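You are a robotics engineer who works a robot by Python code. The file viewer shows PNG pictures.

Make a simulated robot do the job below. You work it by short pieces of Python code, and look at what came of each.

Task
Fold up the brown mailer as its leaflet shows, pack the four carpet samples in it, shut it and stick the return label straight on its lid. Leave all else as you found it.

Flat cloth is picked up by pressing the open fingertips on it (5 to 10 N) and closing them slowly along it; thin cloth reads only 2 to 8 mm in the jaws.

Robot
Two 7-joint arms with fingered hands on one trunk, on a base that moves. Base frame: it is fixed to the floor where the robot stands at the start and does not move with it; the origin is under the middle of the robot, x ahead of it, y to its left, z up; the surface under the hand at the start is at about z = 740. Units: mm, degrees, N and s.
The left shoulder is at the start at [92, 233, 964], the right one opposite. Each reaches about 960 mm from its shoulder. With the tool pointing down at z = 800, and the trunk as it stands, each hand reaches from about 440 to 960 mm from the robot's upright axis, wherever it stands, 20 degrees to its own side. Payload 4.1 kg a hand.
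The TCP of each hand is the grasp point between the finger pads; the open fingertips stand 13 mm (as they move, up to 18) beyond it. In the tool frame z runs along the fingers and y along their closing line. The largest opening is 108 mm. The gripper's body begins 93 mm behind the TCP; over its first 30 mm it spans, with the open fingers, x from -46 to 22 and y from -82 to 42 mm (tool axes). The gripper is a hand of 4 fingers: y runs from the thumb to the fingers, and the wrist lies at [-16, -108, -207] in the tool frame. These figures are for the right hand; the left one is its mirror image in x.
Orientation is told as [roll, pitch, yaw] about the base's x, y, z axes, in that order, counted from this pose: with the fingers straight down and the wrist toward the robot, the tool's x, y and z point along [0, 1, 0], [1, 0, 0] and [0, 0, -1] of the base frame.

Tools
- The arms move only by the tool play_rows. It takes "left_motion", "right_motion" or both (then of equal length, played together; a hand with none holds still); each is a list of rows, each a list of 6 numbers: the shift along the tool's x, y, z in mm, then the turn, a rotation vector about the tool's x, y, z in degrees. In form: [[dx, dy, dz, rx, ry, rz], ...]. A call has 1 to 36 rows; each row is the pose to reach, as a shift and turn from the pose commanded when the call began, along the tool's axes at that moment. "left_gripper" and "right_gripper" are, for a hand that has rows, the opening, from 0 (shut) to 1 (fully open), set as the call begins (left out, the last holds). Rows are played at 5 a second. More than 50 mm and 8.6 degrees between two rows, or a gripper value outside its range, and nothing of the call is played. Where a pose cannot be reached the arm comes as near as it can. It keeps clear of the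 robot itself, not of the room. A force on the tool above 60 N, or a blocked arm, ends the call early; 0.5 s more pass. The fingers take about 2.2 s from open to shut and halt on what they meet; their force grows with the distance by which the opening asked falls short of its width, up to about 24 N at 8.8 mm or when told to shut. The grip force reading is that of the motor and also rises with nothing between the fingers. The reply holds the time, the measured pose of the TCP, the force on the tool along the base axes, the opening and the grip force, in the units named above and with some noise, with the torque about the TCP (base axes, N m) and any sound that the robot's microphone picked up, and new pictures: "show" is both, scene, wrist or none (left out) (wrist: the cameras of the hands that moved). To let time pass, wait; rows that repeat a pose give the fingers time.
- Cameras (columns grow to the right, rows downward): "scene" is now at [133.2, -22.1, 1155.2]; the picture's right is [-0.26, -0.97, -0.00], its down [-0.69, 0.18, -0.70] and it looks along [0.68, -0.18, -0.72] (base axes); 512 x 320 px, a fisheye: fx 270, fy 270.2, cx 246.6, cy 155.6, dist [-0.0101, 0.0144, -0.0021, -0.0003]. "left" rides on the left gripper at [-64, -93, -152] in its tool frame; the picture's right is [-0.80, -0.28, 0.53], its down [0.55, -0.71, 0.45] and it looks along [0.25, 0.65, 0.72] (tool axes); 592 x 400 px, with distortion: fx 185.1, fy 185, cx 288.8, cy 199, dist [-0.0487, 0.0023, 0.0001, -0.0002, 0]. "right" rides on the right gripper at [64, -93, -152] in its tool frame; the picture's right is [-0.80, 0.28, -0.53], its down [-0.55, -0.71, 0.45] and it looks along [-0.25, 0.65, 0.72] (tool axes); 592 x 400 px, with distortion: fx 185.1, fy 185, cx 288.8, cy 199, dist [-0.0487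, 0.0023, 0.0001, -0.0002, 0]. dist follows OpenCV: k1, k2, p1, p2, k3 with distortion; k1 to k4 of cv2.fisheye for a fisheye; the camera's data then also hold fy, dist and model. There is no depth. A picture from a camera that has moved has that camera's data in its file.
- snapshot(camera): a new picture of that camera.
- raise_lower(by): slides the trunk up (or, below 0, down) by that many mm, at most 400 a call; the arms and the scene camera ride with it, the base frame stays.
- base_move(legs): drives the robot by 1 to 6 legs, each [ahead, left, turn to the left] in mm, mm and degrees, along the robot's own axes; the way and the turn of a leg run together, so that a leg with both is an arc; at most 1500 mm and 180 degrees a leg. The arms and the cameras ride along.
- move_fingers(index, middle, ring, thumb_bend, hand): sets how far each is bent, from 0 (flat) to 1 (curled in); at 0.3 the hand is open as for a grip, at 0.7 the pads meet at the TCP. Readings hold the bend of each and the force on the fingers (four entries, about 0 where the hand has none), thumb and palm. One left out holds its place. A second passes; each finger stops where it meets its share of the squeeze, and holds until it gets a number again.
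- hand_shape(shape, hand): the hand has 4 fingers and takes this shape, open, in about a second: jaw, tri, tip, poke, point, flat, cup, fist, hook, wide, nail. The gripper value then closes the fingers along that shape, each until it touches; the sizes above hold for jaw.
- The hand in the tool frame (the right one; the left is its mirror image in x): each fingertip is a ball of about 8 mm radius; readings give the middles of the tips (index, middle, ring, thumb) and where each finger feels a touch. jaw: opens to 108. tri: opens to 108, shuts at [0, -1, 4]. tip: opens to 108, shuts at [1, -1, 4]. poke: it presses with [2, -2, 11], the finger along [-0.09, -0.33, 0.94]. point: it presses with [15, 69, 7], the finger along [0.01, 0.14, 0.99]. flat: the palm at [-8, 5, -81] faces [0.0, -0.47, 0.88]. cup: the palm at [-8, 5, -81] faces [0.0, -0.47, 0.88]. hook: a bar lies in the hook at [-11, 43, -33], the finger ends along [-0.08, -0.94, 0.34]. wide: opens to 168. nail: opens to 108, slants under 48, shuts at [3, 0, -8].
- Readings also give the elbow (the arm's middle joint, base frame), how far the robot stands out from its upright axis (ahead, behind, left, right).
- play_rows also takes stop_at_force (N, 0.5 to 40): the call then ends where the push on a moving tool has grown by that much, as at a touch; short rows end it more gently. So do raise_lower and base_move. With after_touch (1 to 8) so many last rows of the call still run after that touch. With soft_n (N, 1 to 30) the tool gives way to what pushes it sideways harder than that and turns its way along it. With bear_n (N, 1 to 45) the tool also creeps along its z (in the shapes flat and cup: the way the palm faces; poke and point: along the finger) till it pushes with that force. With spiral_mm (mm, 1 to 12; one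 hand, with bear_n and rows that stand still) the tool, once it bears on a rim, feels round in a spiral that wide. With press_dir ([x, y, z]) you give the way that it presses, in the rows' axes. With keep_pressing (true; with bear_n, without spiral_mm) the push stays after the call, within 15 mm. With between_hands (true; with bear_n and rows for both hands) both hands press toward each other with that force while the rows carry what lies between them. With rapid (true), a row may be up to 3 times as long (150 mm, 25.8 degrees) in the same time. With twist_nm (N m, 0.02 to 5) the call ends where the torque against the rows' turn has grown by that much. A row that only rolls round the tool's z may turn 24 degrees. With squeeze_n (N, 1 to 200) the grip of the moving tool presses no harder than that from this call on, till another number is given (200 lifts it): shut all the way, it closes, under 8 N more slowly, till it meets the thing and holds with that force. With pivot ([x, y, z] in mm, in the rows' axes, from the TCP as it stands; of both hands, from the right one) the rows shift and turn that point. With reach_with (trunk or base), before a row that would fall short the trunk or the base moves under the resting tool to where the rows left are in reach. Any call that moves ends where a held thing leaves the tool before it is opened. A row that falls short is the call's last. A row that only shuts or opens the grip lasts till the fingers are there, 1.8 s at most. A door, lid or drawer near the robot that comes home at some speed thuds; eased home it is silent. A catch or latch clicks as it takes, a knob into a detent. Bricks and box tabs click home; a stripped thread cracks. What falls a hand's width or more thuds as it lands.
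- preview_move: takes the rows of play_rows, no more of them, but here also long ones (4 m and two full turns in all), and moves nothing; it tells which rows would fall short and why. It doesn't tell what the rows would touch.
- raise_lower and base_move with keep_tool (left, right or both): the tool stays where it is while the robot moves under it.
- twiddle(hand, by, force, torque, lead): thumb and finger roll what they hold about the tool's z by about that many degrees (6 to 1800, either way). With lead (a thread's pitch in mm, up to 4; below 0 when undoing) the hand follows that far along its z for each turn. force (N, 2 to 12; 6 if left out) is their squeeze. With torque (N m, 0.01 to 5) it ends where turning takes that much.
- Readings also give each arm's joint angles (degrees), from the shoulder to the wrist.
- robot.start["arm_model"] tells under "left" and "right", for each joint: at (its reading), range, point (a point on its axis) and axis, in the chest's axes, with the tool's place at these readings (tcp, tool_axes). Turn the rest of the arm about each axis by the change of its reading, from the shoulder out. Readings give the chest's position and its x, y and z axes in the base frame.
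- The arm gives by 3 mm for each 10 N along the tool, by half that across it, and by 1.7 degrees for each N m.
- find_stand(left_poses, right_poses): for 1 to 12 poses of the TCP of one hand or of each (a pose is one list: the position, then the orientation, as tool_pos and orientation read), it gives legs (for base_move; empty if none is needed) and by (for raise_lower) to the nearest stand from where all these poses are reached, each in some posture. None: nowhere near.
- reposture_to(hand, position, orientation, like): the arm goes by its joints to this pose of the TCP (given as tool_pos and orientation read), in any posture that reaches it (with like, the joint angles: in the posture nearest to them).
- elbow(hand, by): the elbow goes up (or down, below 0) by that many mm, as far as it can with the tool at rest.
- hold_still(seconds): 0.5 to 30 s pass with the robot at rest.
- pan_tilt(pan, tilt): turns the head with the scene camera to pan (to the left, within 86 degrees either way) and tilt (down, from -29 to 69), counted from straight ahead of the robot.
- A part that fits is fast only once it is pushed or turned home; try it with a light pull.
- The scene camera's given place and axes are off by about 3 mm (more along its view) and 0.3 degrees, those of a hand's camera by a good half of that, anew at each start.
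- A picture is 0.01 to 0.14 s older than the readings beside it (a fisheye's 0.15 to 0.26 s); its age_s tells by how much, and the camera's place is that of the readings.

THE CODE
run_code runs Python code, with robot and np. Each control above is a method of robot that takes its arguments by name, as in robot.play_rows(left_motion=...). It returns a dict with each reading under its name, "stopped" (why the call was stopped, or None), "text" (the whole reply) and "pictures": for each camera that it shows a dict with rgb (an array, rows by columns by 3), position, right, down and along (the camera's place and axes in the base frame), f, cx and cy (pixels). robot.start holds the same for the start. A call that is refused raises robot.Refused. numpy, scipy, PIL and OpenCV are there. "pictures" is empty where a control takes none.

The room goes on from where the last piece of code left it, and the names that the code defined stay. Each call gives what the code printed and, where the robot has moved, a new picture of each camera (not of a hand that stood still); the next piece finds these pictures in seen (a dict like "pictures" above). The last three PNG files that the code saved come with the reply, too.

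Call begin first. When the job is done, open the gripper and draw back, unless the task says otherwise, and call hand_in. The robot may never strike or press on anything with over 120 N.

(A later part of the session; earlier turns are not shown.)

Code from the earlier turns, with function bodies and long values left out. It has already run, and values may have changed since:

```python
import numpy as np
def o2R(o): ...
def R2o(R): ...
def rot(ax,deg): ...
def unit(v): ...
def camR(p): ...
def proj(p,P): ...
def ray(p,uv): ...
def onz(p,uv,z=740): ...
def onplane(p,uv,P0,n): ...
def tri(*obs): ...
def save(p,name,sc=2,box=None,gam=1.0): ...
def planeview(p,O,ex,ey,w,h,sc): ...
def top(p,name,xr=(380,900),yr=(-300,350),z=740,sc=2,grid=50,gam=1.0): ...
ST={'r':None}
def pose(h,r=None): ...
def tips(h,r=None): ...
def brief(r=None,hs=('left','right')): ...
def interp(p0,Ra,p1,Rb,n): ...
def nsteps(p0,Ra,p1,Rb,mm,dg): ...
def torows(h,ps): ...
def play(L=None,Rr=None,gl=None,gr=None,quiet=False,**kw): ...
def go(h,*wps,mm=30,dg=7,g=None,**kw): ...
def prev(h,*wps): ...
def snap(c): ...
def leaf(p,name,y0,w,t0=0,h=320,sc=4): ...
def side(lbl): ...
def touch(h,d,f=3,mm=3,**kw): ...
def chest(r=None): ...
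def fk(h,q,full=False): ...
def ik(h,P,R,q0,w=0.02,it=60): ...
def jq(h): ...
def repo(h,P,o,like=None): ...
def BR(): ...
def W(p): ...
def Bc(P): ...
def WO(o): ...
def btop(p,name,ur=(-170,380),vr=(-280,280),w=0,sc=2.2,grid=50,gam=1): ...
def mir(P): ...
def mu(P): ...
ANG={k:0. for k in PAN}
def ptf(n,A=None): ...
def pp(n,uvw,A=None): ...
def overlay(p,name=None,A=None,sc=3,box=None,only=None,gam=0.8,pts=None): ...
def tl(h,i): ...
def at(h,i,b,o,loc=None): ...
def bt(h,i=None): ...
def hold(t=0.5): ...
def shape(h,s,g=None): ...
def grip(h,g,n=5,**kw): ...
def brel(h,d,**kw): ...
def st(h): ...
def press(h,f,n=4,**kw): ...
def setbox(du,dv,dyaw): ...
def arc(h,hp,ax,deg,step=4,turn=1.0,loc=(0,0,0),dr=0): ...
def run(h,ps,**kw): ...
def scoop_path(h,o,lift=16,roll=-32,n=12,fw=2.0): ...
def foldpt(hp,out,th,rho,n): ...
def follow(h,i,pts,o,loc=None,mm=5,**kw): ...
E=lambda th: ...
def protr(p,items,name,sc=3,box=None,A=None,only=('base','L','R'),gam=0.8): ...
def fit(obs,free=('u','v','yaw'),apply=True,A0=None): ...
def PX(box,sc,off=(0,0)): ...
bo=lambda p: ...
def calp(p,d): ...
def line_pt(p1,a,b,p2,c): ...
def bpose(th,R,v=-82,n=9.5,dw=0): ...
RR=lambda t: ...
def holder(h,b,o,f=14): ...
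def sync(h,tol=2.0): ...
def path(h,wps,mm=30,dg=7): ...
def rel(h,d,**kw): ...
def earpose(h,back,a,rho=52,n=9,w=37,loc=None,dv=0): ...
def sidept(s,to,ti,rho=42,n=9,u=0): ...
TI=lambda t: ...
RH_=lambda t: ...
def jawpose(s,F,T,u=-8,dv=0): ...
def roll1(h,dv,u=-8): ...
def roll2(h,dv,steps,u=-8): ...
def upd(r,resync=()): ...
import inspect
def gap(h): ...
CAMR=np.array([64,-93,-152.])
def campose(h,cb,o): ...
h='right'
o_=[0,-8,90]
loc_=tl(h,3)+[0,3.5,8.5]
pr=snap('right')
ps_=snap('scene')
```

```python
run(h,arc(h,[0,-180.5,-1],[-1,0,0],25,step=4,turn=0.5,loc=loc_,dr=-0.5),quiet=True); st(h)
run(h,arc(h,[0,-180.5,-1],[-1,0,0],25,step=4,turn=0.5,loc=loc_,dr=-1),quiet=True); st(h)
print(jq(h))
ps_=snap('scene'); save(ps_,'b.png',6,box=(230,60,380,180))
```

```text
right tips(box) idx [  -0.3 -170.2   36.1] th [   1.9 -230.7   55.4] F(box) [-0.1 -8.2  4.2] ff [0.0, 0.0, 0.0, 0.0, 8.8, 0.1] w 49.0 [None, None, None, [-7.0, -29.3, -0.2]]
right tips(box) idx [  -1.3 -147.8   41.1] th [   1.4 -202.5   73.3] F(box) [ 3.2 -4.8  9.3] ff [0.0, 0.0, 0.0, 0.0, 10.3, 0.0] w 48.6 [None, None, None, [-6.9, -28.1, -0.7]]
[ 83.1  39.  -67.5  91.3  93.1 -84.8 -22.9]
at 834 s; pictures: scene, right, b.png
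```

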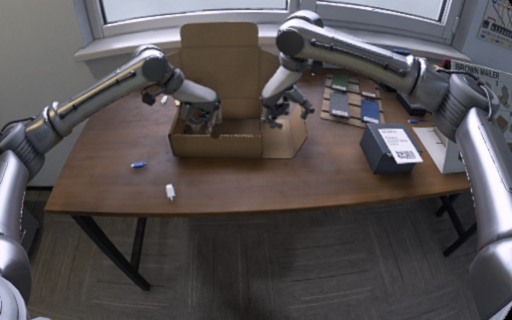

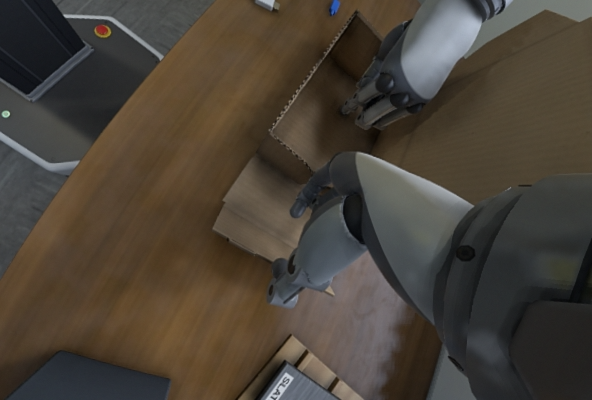

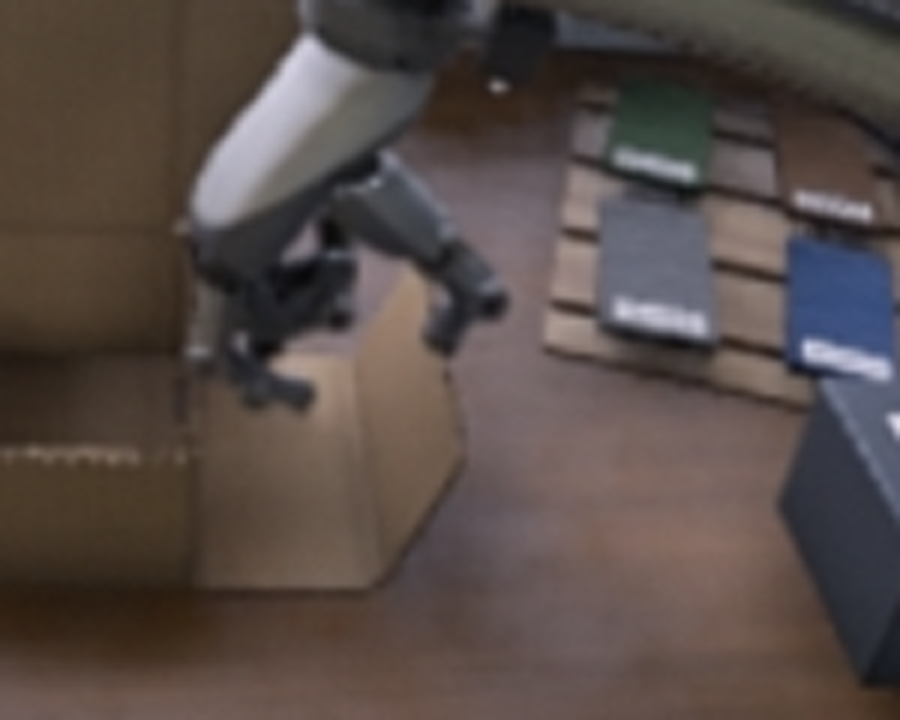

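```python
run(h,arc(h,[0,-180.5,-1],[-1,0,0],-28,step=4,turn=0.5,loc=loc_,dr=6),quiet=True); st(h)
brel(h,[0,-12,60],mm=8,quiet=True); st(h)
o_=[0,-9,90]
go(h,(W([0,-290,150]),WO(o_)),mm=15,quiet=True)
hold(); ps_=snap('scene'); pl=snap('left')
ANG.update(Rs=20,Ri=20)
overlay(ps_,'b.png',sc=6,box=(230,60,400,190),only=['R','Rs','Ri'])
print([ (t,TI(t),RH_(t),np.round(sidept(-1,t,TI(t),RH_(t)),1)) for t in range(4,92,12)])
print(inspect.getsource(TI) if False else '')
```

```text
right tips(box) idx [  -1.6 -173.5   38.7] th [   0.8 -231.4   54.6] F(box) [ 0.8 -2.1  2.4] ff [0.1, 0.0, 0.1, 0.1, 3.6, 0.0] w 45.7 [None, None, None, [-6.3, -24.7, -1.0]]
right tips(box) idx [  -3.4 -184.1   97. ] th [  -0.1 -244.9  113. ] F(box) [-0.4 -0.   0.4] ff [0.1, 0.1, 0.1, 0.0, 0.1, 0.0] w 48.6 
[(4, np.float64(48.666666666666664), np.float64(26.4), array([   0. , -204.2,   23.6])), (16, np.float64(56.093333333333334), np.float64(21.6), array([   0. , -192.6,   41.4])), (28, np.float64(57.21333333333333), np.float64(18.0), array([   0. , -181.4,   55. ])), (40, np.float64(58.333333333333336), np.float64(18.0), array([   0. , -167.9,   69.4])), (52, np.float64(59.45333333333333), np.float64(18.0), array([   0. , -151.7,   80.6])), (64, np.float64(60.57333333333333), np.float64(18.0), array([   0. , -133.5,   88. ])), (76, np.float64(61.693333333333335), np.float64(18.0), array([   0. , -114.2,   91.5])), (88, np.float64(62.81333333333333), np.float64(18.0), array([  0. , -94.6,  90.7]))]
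at 841 s; pictures: scene, right, b.png
```

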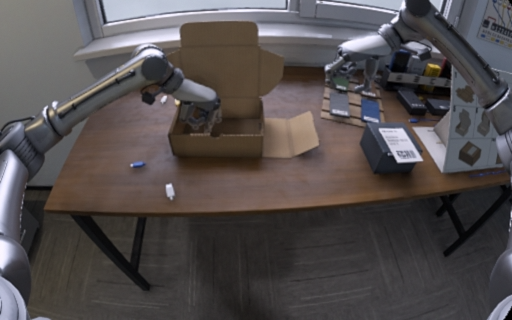

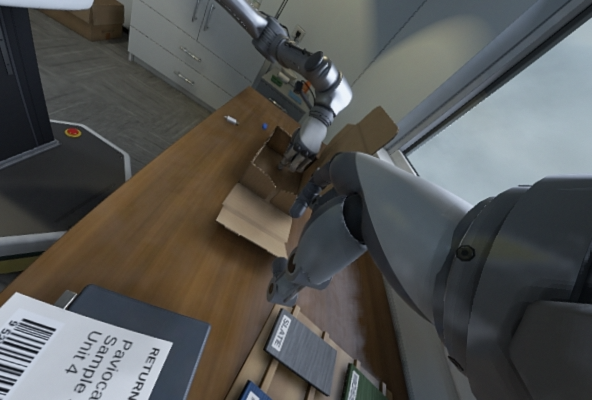

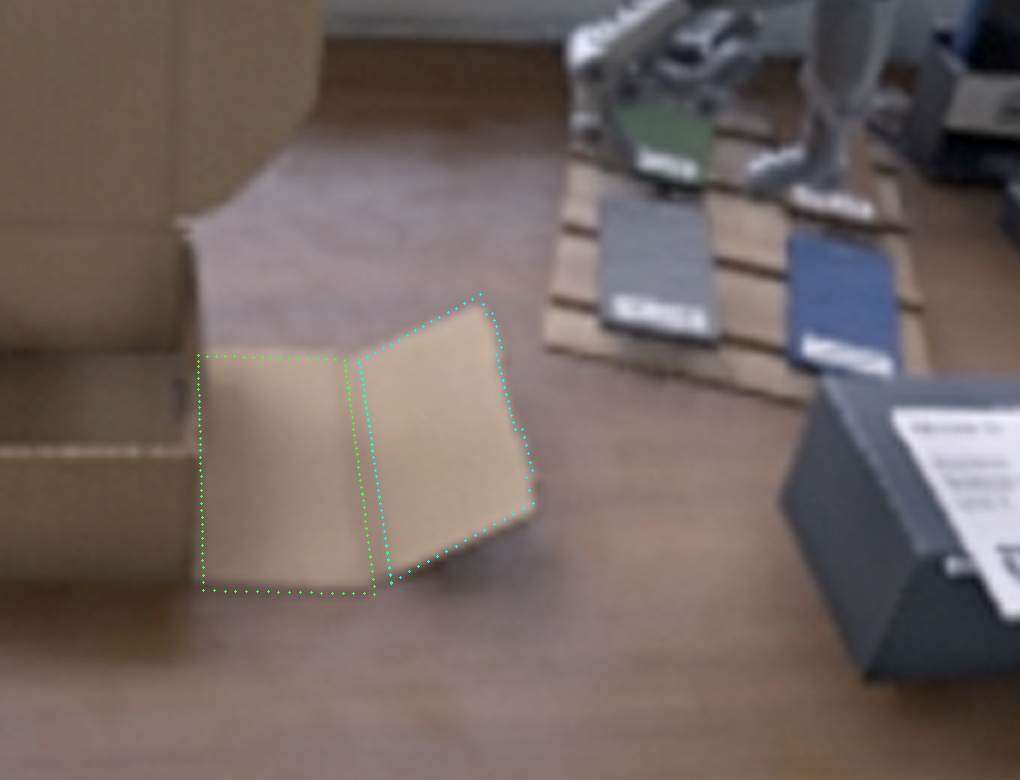

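```python
pr=snap('right'); save(pr,'a.png',4,box=(0,260,260,400),gam=0.7)
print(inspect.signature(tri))
b=PX((230,60,400,190),6)
print(onz(pr,(210,323),817),onz(ps_,b(825,378),817),onz(pr,(90,285),817),onz(ps_,b(918,553),817),onz(ps_,b(782,500),741),onz(ps_,b(865,678),741))
top(pr,'b.png',xr=(400,700),yr=(-420,-120),z=818,sc=3)
```

```text
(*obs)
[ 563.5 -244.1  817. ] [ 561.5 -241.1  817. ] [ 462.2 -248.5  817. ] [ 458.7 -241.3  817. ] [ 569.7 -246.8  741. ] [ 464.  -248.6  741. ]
at 841 s; pictures: a.png, b.png
```

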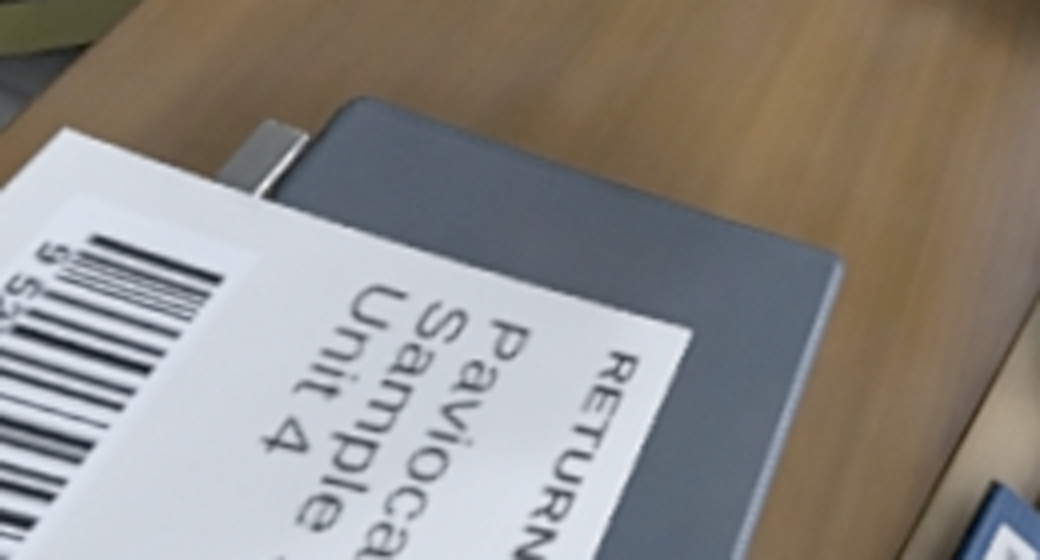

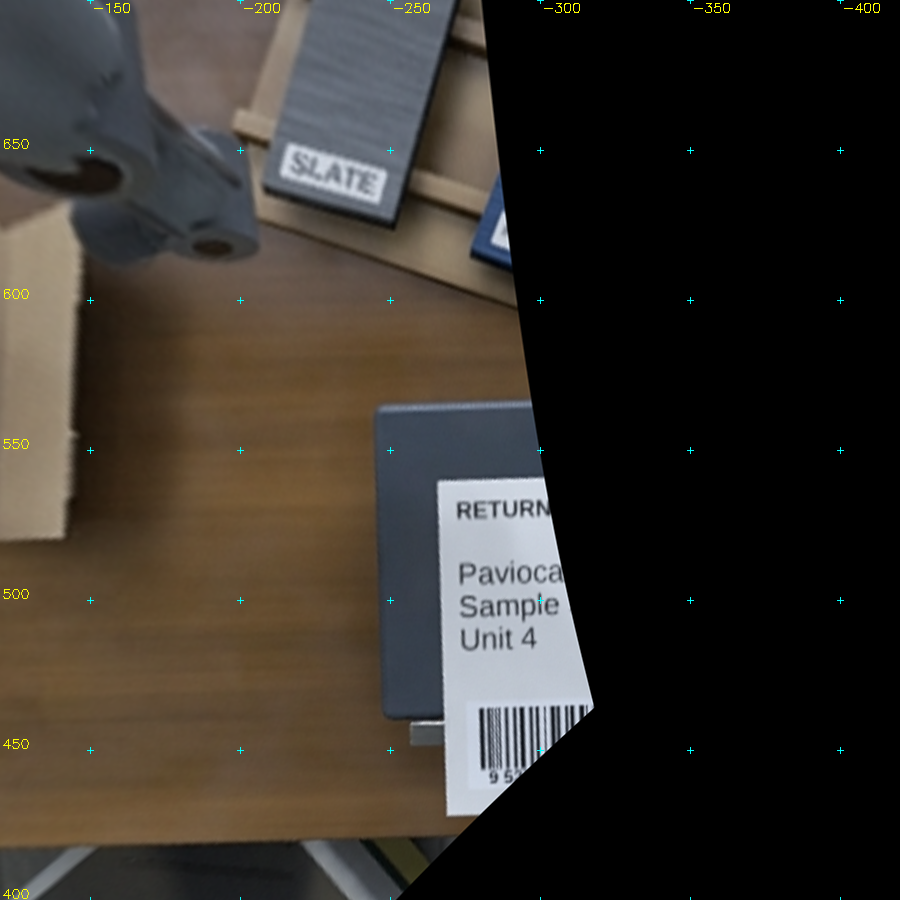

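```python
shape(h,'flat'); print(tl(h,slice(None)))
o_=[0,-6,101]; locm=tl(h,1)
for b_ in ([12,-258,70],[12,-250,20],[12,-208,13]):
    P_,R_=at(h,1,b_,o_); print(b_,'cam',P_+R_@CAMR,'thumb',P_+R_@tl(h,3),'base',P_+R_@[25,-56,-140],P_+R_@[25,-30,-90],'wrist',P_+R_@[-16,-108,-207],ik(h,P_,R_,jq(h)))
go(h,at(h,1,[12,-258,110],o_),at(h,1,[12,-258,60],o_),mm=12,quiet=True,stop_at_force=4); print(bt(h))
```

```text
[[ 12.6  98.6 -20.4]
 [-12.2 112.3 -19. ]
 [-35.5  99.7 -21. ]
 [ 13.1  51.1 -27.4]]
[12, -258, 70] cam [ 551.5 -364.1  923.8] thumb [ 581.5 -202.4  815. ] base [ 585.2 -321.2  915.7] [ 581.1 -290.4  868.7] wrist [ 633.5 -374.1  976.9] (array([ 65.8,  53.4, -44.8,  70.5, 118.1, -90.5, -71.6]), np.float64(0.007026611344962195))
[12, -250, 20] cam [ 552.  -356.1  873.8] thumb [ 581.9 -194.4  765. ] base [ 585.6 -313.3  865.7] [ 581.6 -282.4  818.7] wrist [ 634.  -366.1  926.9] (array([ 62.6,  51.3, -46.3,  70. , 116.2, -87.1, -74.1]), np.float64(0.007238507843806352))
[12, -208, 13] cam [ 554.5 -314.2  866.8] thumb [ 584.5 -152.5  758. ] base [ 588.2 -271.3  858.7] [ 584.1 -240.5  811.7] wrist [ 636.5 -324.2  919.9] (array([ 62.9,  49.1, -47.7,  73.3, 114.9, -83.4, -70.3]), np.float64(0.005874274830839201))
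[[  -9.4 -273.3   67.3]
 [  11.7 -258.3   63. ]
 [  39.2 -261.5   67.3]
 [  -0.5 -324.1   66.3]]
at 848 s; pictures: scene, right
```

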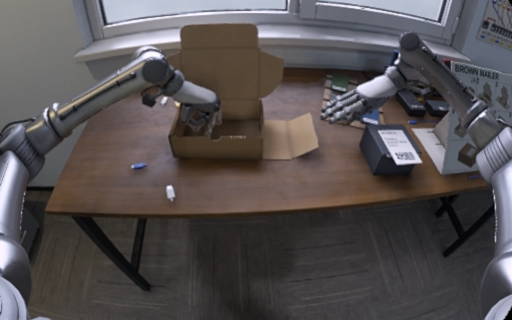

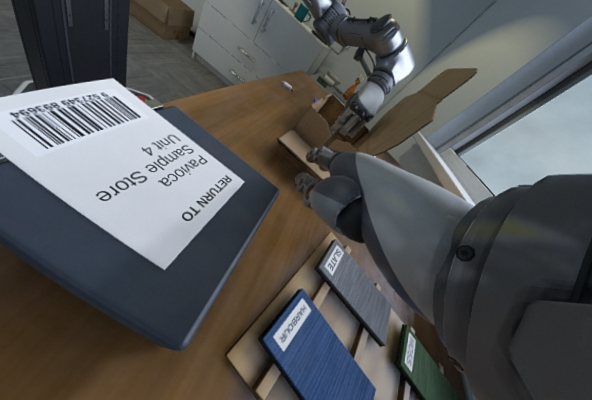

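```python
LAB1=seen['right']
r=follow(h,1,[[12,-252,21],[12,-235,16],[12,-208,13.5]],o_,loc=locm,mm=6,stop_at_force=5); st(h); print(bt(h,1))
pts=[sidept(-1,t,TI(t),RH_(t),u=10) for t in range(4,30,4)]
r=follow(h,1,pts,o_,loc=locm,mm=5); st(h); print(bt(h,1),pts[-1])
ps_=snap('scene'); save(ps_,'b.png',6,box=(230,60,400,190))
```

```text
right tips(box) idx [ -11.1 -222.    17.4] th [  -2.3 -272.7   16.5] F(box) [ 0.1 -1.   0.5] ff [0.0, 0.7, 0.0, 0.1, 0.0, 0.0] w 0.0 [None, [-13.6, 107.4, -40.9], None, None]
[  10.4 -207.4   13.4]
right tips(box) idx [ -13.8 -193.6   63.5] th [  -4.9 -244.3   62.6] F(box) [-0.6 -1.7 -0.6] ff [0.1, 1.8, 0.1, 0.1, 0.0, 0.0] w 0.0 [None, [-17.3, 122.6, -19.6], None, None]
[   9.5 -178.6   60.1] [10, np.float64(-181.36375928077834), np.float64(54.95465760200806)]
at 855 s; pictures: scene, right, b.png
```

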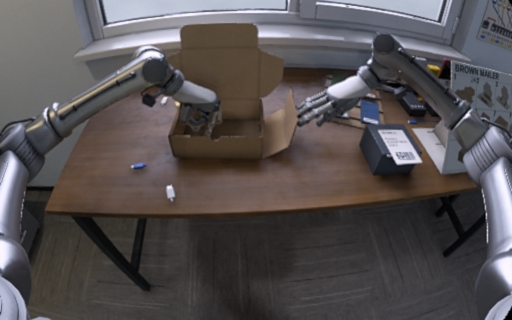

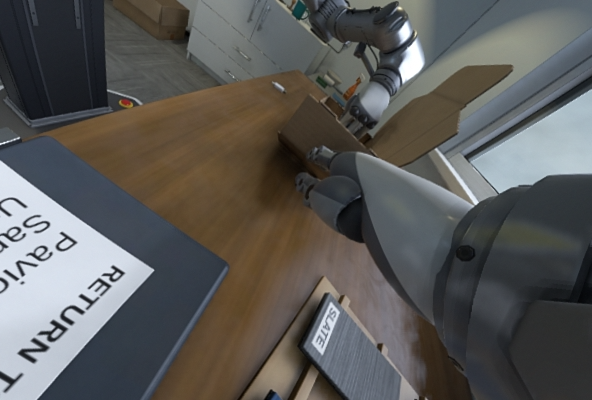

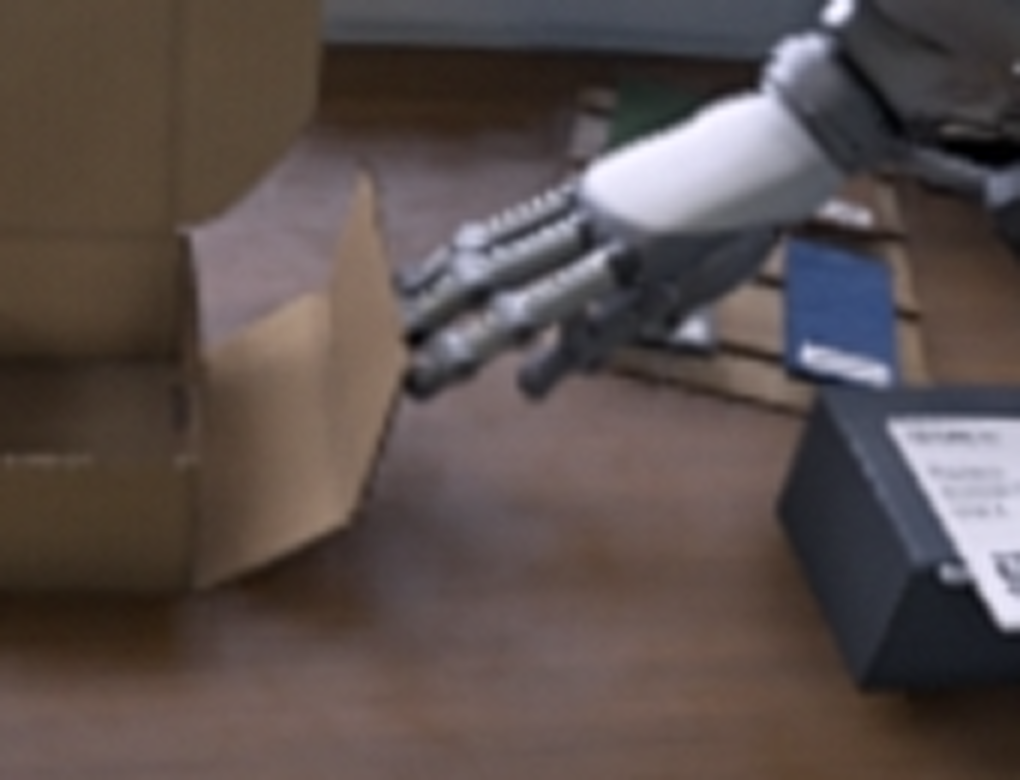

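```python
locm=tl(h,1); print(locm)
pts=[sidept(-1,t,TI(t),RH_(t),u=8) for t in range(36,66,4)]
o_=[0,-7,97]
r=follow(h,1,pts,o_,loc=locm,mm=5); st(h); print(bt(h,1),pts[-1])
ps_=snap('scene'); save(ps_,'b.png',6,box=(200,50,370,180)); pl=snap('left'); save(pl,'a.png',5,box=(170,40,370,220),gam=.7)
```

```text
[-12.7 114.1 -21.8]
right tips(box) idx [ -15.9 -146.4   90.8] th [ -10.6 -197.6   88.6] F(box) [ 0.2 -0.9  2.1] ff [0.2, 2.0, 0.0, 0.0, 0.0, 0.1] w 0.0 [None, [-15.6, 125.6, -23.2], None, None]
[   6.9 -131.7   89.4] [8, np.float64(-133.48232597631323), np.float64(88.02676842426618)]
at 859 s; pictures: scene, right, b.png, a.png
```

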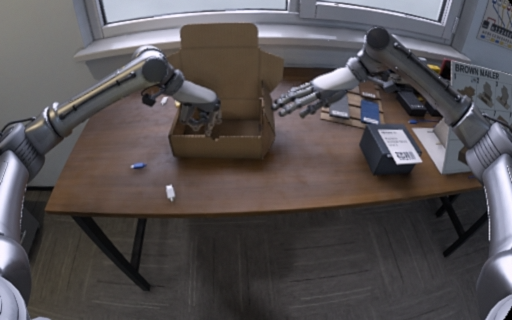

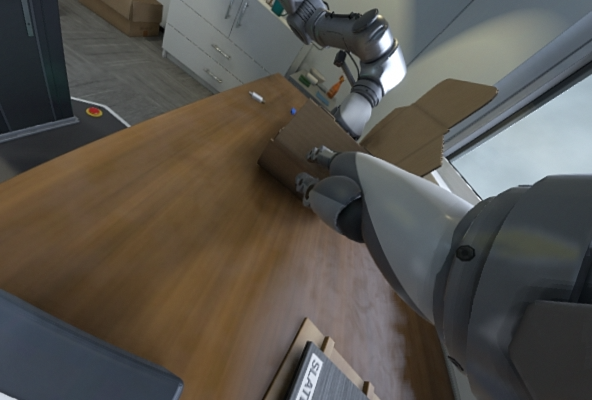

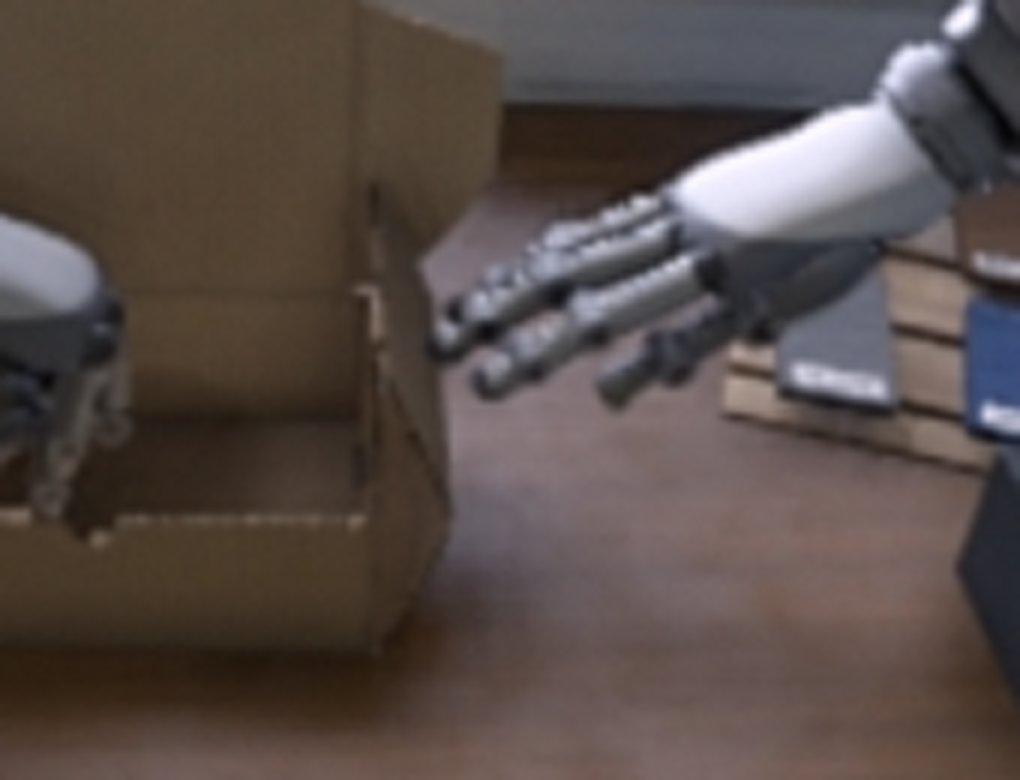

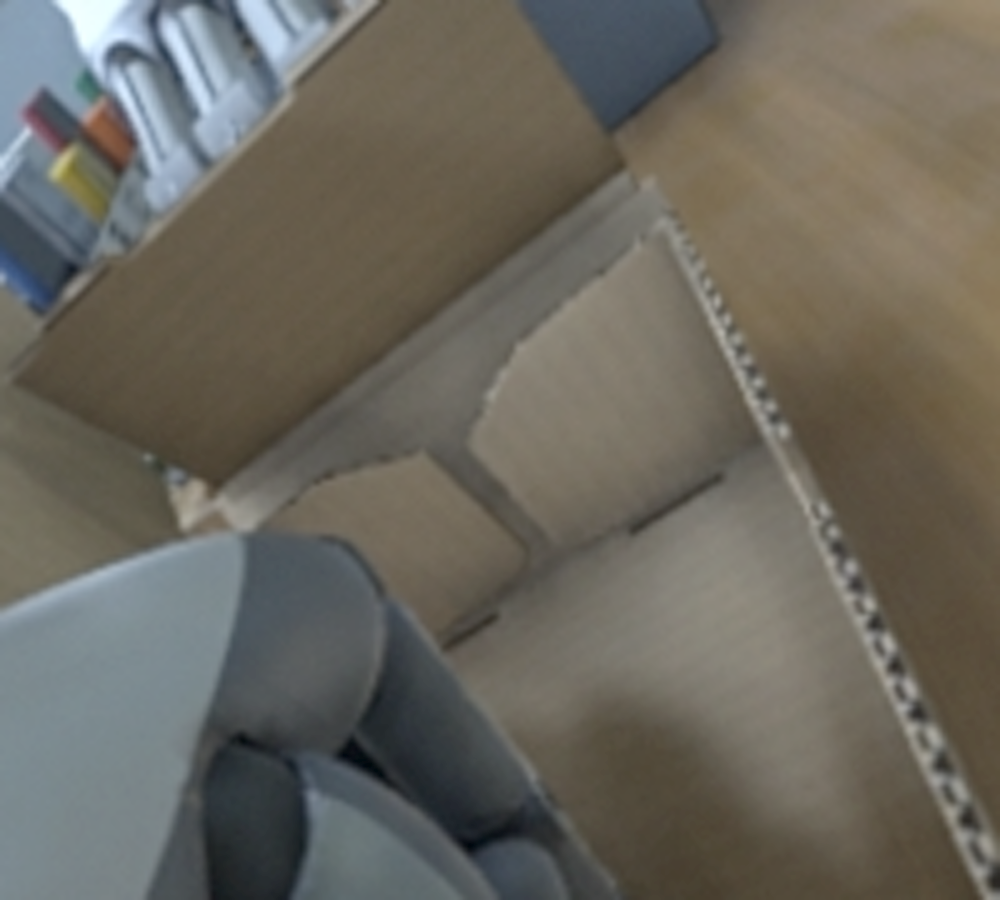

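```python
pts=[sidept(-1,t,TI(t),RH_(t),u=6) for t in range(68,90,4)]
o_=[0,-7,93]
r=follow(h,1,pts,o_,loc=locm,mm=5); st(h); print(bt(h,1),pts[-1])
for p_,pit in (([4,-84,84],-4),([4,-76,75],0),([4,-68,66],4)):
    o_=[0,pit,92]
    r=follow(h,1,[p_],o_,loc=locm,mm=3); st(h); print(bt(h,1))
ps_=snap('scene'); save(ps_,'b.png',6,box=(180,50,350,180)); pl=snap('left'); save(pl,'a.png',5,box=(170,40,370,220),gam=.7)
```

```text
right tips(box) idx [ -19.7 -107.6   93.6] th [ -18.1 -159.    91.3] F(box) [-0.1 -4.3  1. ] ff [0.1, 4.0, 0.1, 0.1, 0.0, 0.1] w 0.0 [None, [-10.6, 116.1, -14.4], None, None]
[  3.4 -97.   87.3] [6, np.float64(-94.61039799392272), np.float64(90.691810432021)]
right tips(box) idx [-20.8 -95.7  88. ] th [ -20.2 -147.2   88.1] F(box) [-0.9 -2.8  1.8] ff [0.0, 2.5, 0.1, 0.0, 0.1, 0.0] w 0.0 [None, [-12.2, 120.5, -23.0], None, None]
[  3.8 -82.   90.9]
right tips(box) idx [-22.8 -86.2  80.7] th [ -22.  -137.5   84.4] F(box) [ 1.  -0.9  3.6] ff [0.1, 3.9, 0.0, 0.0, 0.1, 0.0] w 0.0 [None, [-12.2, 115.7, -17.2], None, None]
[  1.7 -73.4  78.5]
right tips(box) idx [-19.7 -77.7  72.7] th [ -19.3 -128.7   79.9] F(box) [-0.3 -0.2  3.4] ff [0.0, 2.4, 0.1, 0.0, 0.0, 0.1] w 0.0 [None, [-10.7, 112.6, -14.7], None, None]
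[  4.7 -66.6  65.9]
at 866 s; pictures: scene, right, b.png, a.png
```

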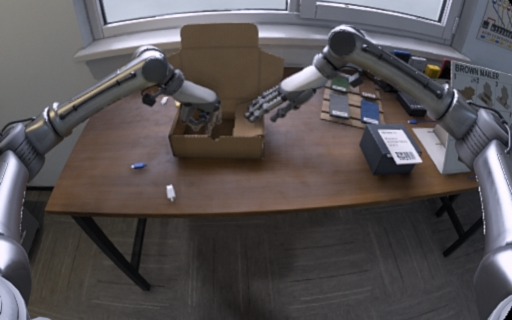

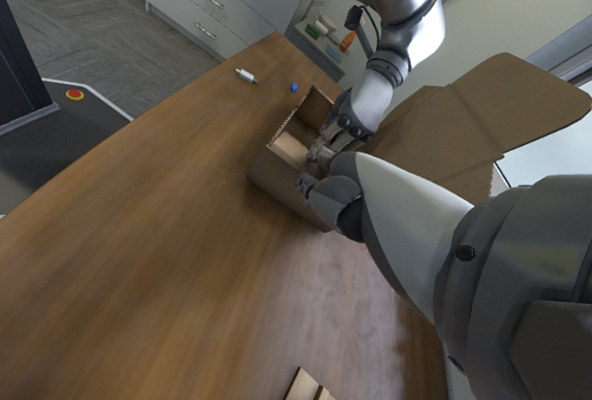

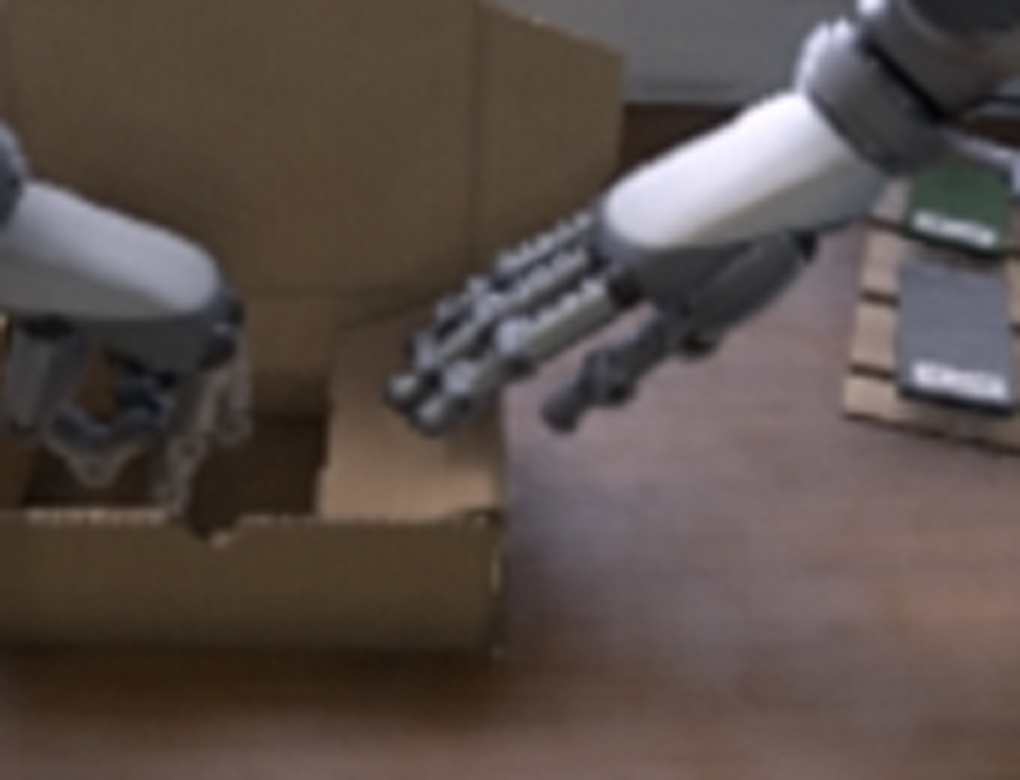

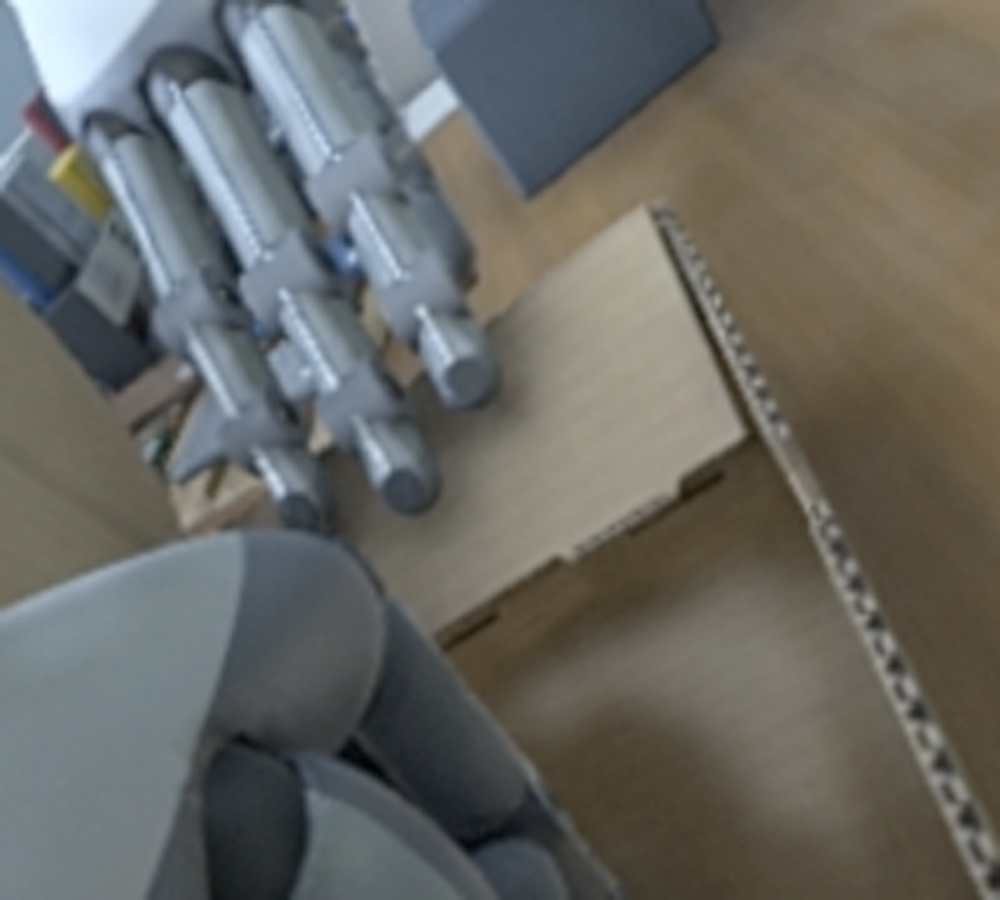

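```python
r=follow(h,1,[[4,-80,85],[4,-110,110],[4,-140,135]],[0,-4,90],loc=locm,mm=6); st(h)
w,g=jawpose(-1,(175,150),(241,127),-4,0)
go(h,(W([0,-235,150]),WO([0,-10,90])),mm=10,quiet=True)
shape(h,'jaw',0.5); print(bt(h))
hold(); ps_=snap('scene'); pl=snap('left')
ANG.update(R=62,Rs=32,Ri=38)
overlay(ps_,'b.png',sc=6,box=(200,50,370,180),only=['R','Rs','Ri'])
overlay(pl,'a.png',sc=5,box=(170,20,370,220),only=['R','Rs','Ri','F'])
```

```text
right tips(box) idx [ -22.5 -150.5  135.3] th [ -23.5 -202.   136.2] F(box) [0.8 0.1 0. ] ff [0.0, 0.0, 0.0, 0.0, 0.0, 0.1] w 0.0 
[[  -6.4 -201.7  154.8]
 [  11.1 -201.6  154.2]
 [  28.4 -202.3  157.6]
 [   4.  -270.5  143. ]]
at 875 s; pictures: scene, right, b.png, a.png
```

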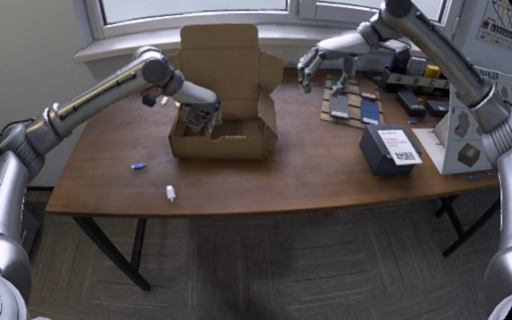

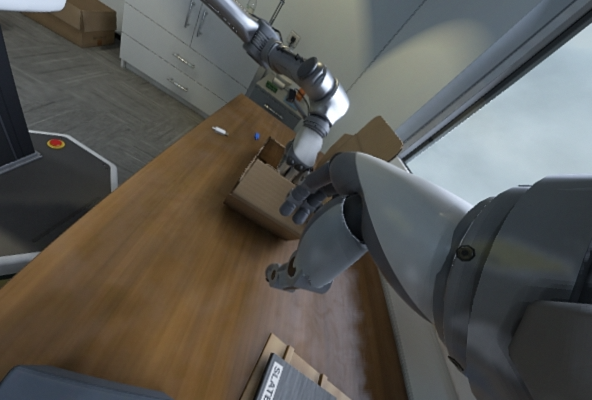

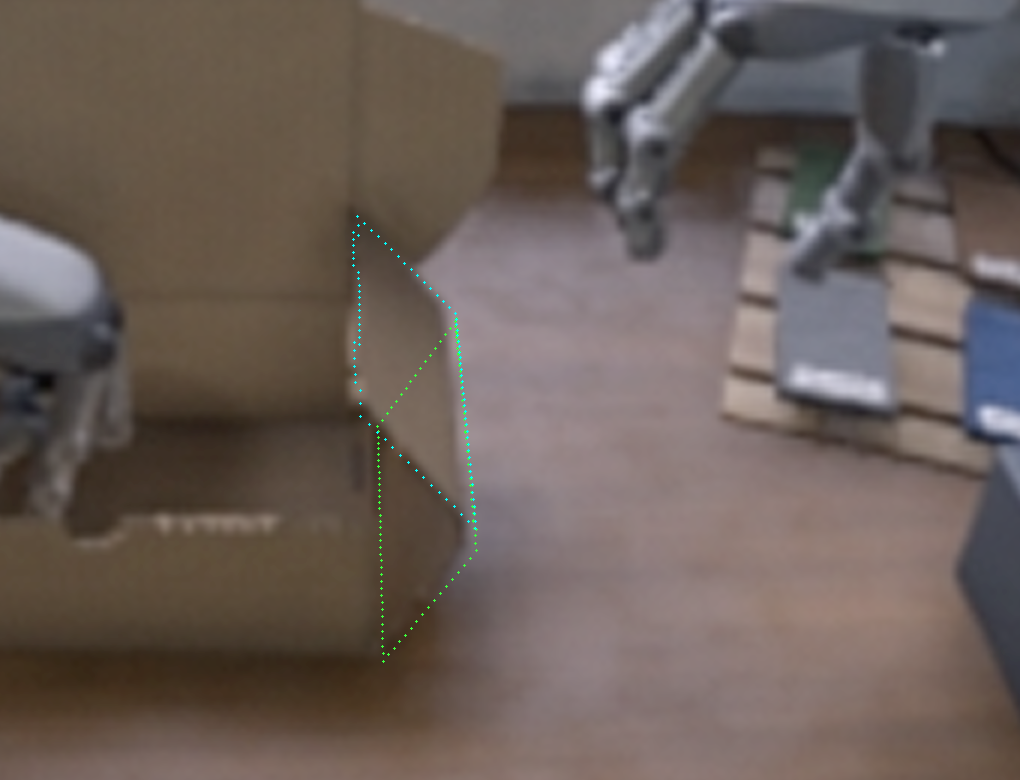

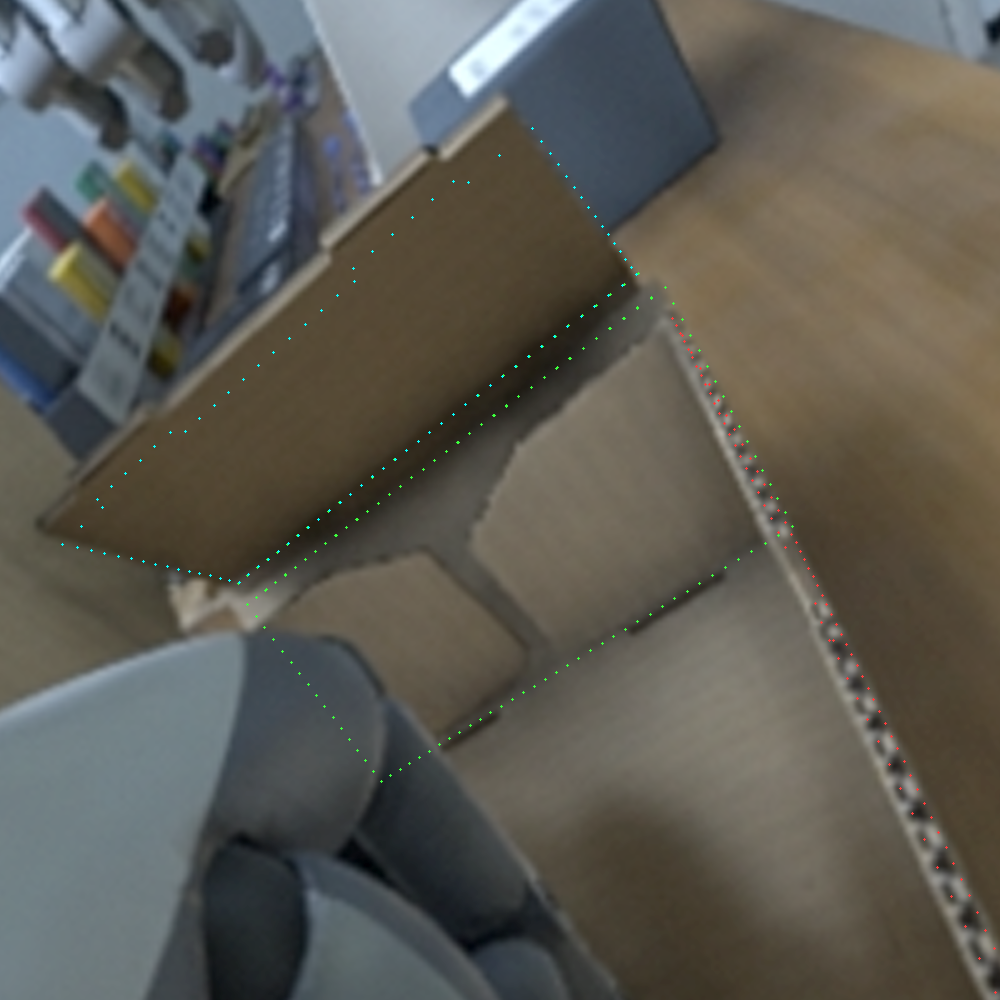

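```python
roll1('right',1.0,u=-4); gap(h)
roll2('right',1.0,[((54.6,61),(118,49)),((60,46),(118,42))],u=-4); gap(h)
ps_=snap('scene'); save(ps_,'b.png',6,box=(180,50,350,180)); pl=snap('left'); save(pl,'a.png',5,box=(170,40,370,220),gam=.7)
```

```text
right tips(box) idx [-11.9 -51.6  72.1] th [  -0.8 -117.6   50. ] F(box) [-1.1  0.8  0.2] ff [0.1, 1.2, 0.1, 0.0, 0.0, 0.1] w 53.9 [None, [-8.0, 33.7, 12.5], None, None]
gap mid 54.3 idx 53.7 v [ -51.6  -50.7  -52.2 -117.6] w [72.1 71.7 74.8 50. ] F [-1.1  0.8  0.2] ff [0.1, 1.2, 0.1, 0.0, 0.0, 0.1] wd 53.9
right tips(box) idx [-13.9 -57.2  59.3] th [  -2.8 -116.    49.7] F(box) [ 0.5 -0.9  0.9] ff [1.1, 1.1, 0.0, 0.1, 2.5, 0.1] w 46.2 [[7.4, 27.1, 9.4], [-11.1, 31.0, 13.1], None, [-2.2, -21.6, 4.4]]
right tips(box) idx [-12.1 -62.9  45.6] th [  -1.8 -116.3   43.6] F(box) [1.1 0.2 3.7] ff [1.4, 0.7, 0.2, 0.1, 1.7, 0.0] w 40.1 [[8.6, 21.7, 8.5], [-6.3, 25.9, 12.2], None, [-1.6, -17.6, 2.4]]
gap mid 39.2 idx 37.4 v [ -62.9  -61.1  -65.6 -116.3] w [45.6 45.6 49.6 43.6] F [1.1 0.2 3.7] ff [1.4, 0.7, 0.2, 0.1, 1.7, 0.0] wd 40.1
at 883 s; pictures: scene, right, b.png, a.png
```

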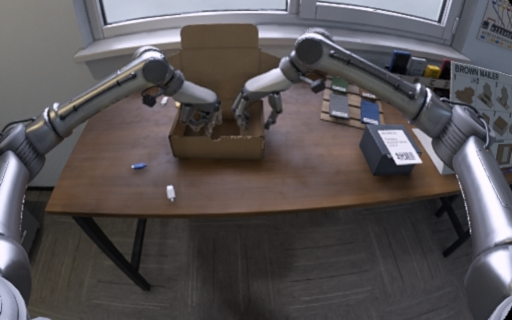

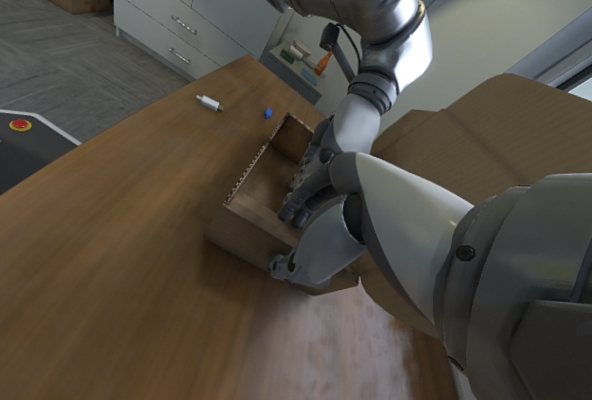

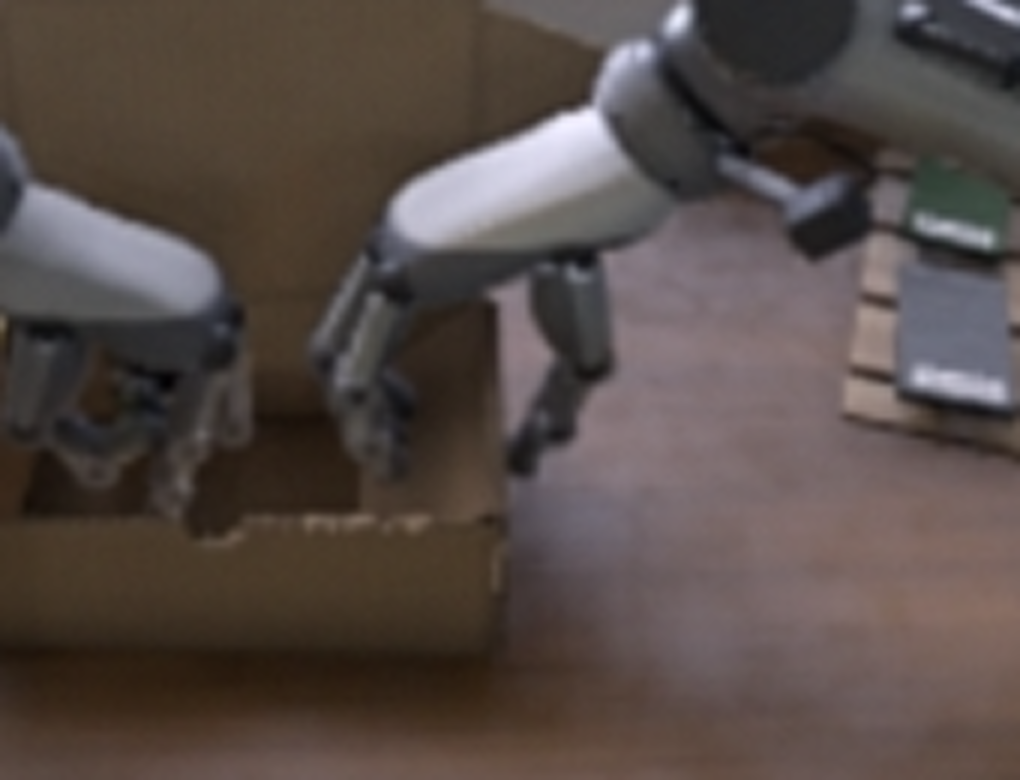

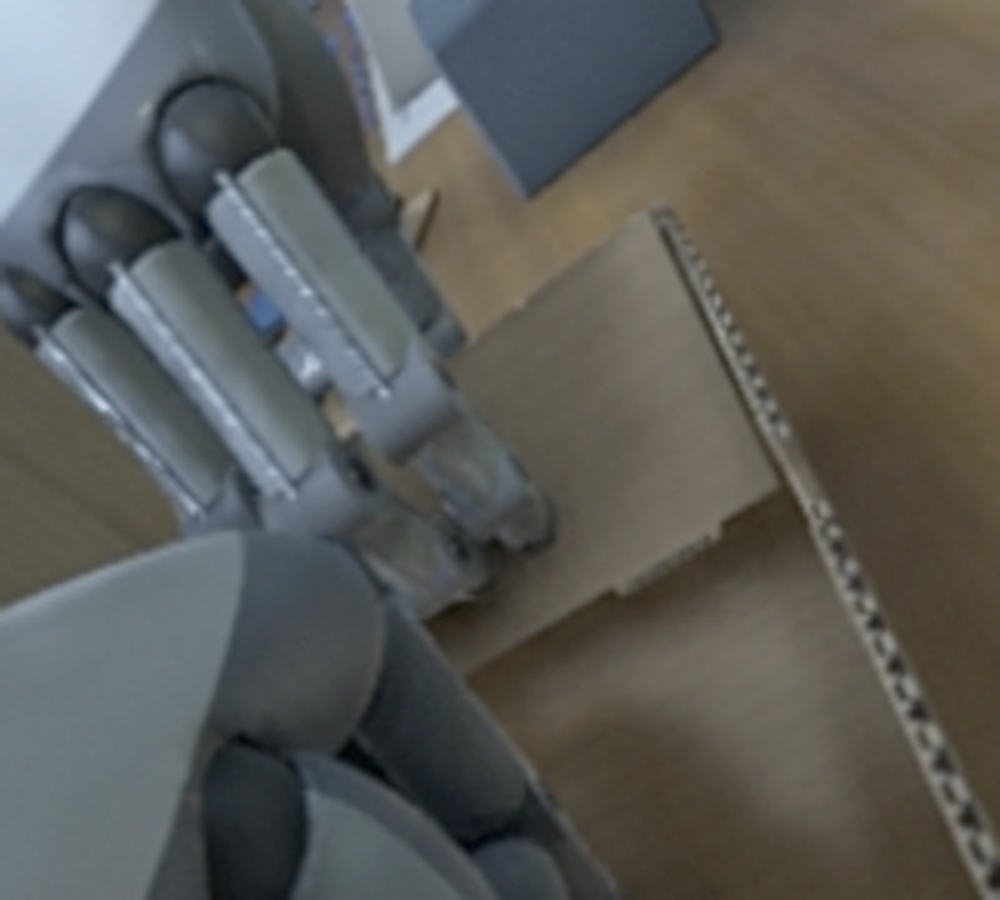

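```python
roll2('right',1.5,[((69,34),(118.5,32))],u=0); gap(h)
roll2('right',1.5,[((77,26),(119,25))],u=4); gap(h)
go(h,(W([8,-104,21]),WO([0,0,90])),mm=2,g=0.25,quiet=True); gap(h)
grip(h,0.0,n=8,squeeze_n=4); gap(h)
pl=snap('left'); save(pl,'a.png',5,box=(170,40,370,220),gam=.7)
```

```text
right tips(box) idx [ -8.5 -73.7  34.6] th [   0.  -115.1   34.2] F(box) [-1.9 -1.4  2.1] ff [1.7, 0.4, 0.4, 0.1, 3.6, 0.1] w 32.8 [[7.6, 16.0, 5.8], [-10.7, 18.1, 5.4], [-26.6, 14.7, 3.6], [-0.9, -13.0, 1.9]]
gap mid 25.6 idx 25.4 v [ -73.7  -73.5  -75.7 -115.1] w [34.6 33.9 36.7 34.2] F [-1.9 -1.4  2.1] ff [1.7, 0.4, 0.4, 0.1, 3.6, 0.1] wd 32.8
right tips(box) idx [ -7.9 -81.   27.8] th [   1.6 -113.6   29.2] F(box) [-2.9 -3.4  6.3] ff [3.2, 0.4, 0.1, 0.0, 7.9, 0.0] w 25.9 [[7.7, 11.0, 4.0], [-9.9, 10.6, 3.8], None, [0.1, -9.0, 0.8]]
gap mid 17.5 idx 16.6 v [ -81.   -80.1  -79.9 -113.6] w [27.8 28.2 31.6 29.2] F [-2.9 -3.4  6.3] ff [3.2, 0.4, 0.1, 0.0, 7.9, 0.0] wd 25.9
gap mid 18.4 idx 18.6 v [ -80.   -80.1  -80.6 -114.5] w [18.2 19.3 22.7 21.3] F [-1.9  5.1  4.6] ff [3.6, 2.1, 0.8, 0.0, 1.1, 0.0] wd 26.6
t=887.6 STOP:stopped in row 3 (right hand): the held thing left the tool; the commanded pose is now the measured one
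  right [602.5, 19.3, 764.2] [-0.1, 0.0, 86.7] F [-1.5, 2.9, 1.0] w 24.5 g 4.4 ff [1.5, 1.3, 0.1, 0.0, 0.2, 0.0]
   > left_touch: [[-5.6, 6.9, 11.6], -, -, -]
   > right_touch: [[8.6, 13.4, 4.7], [-9.5, 14.0, 5.9], -, -]
   > right joints allow a turn about the tool's z of: [190.0, -90.0]
   > stops so far: 4
   > stopped in row 3 (right hand): the held thing left the tool; the commanded pose is now the measured one
gap mid 20.6 idx 19.5 v [ -81.2  -80.   -80.2 -116.6] w [17.4 17.8 21.2 19.2] F [-1.7  2.8  1. ] ff [1.5, 1.3, 0.1, 0.0, 0.2, 0.0] wd 24.5
at 888 s; pictures: scene, right, a.png
```

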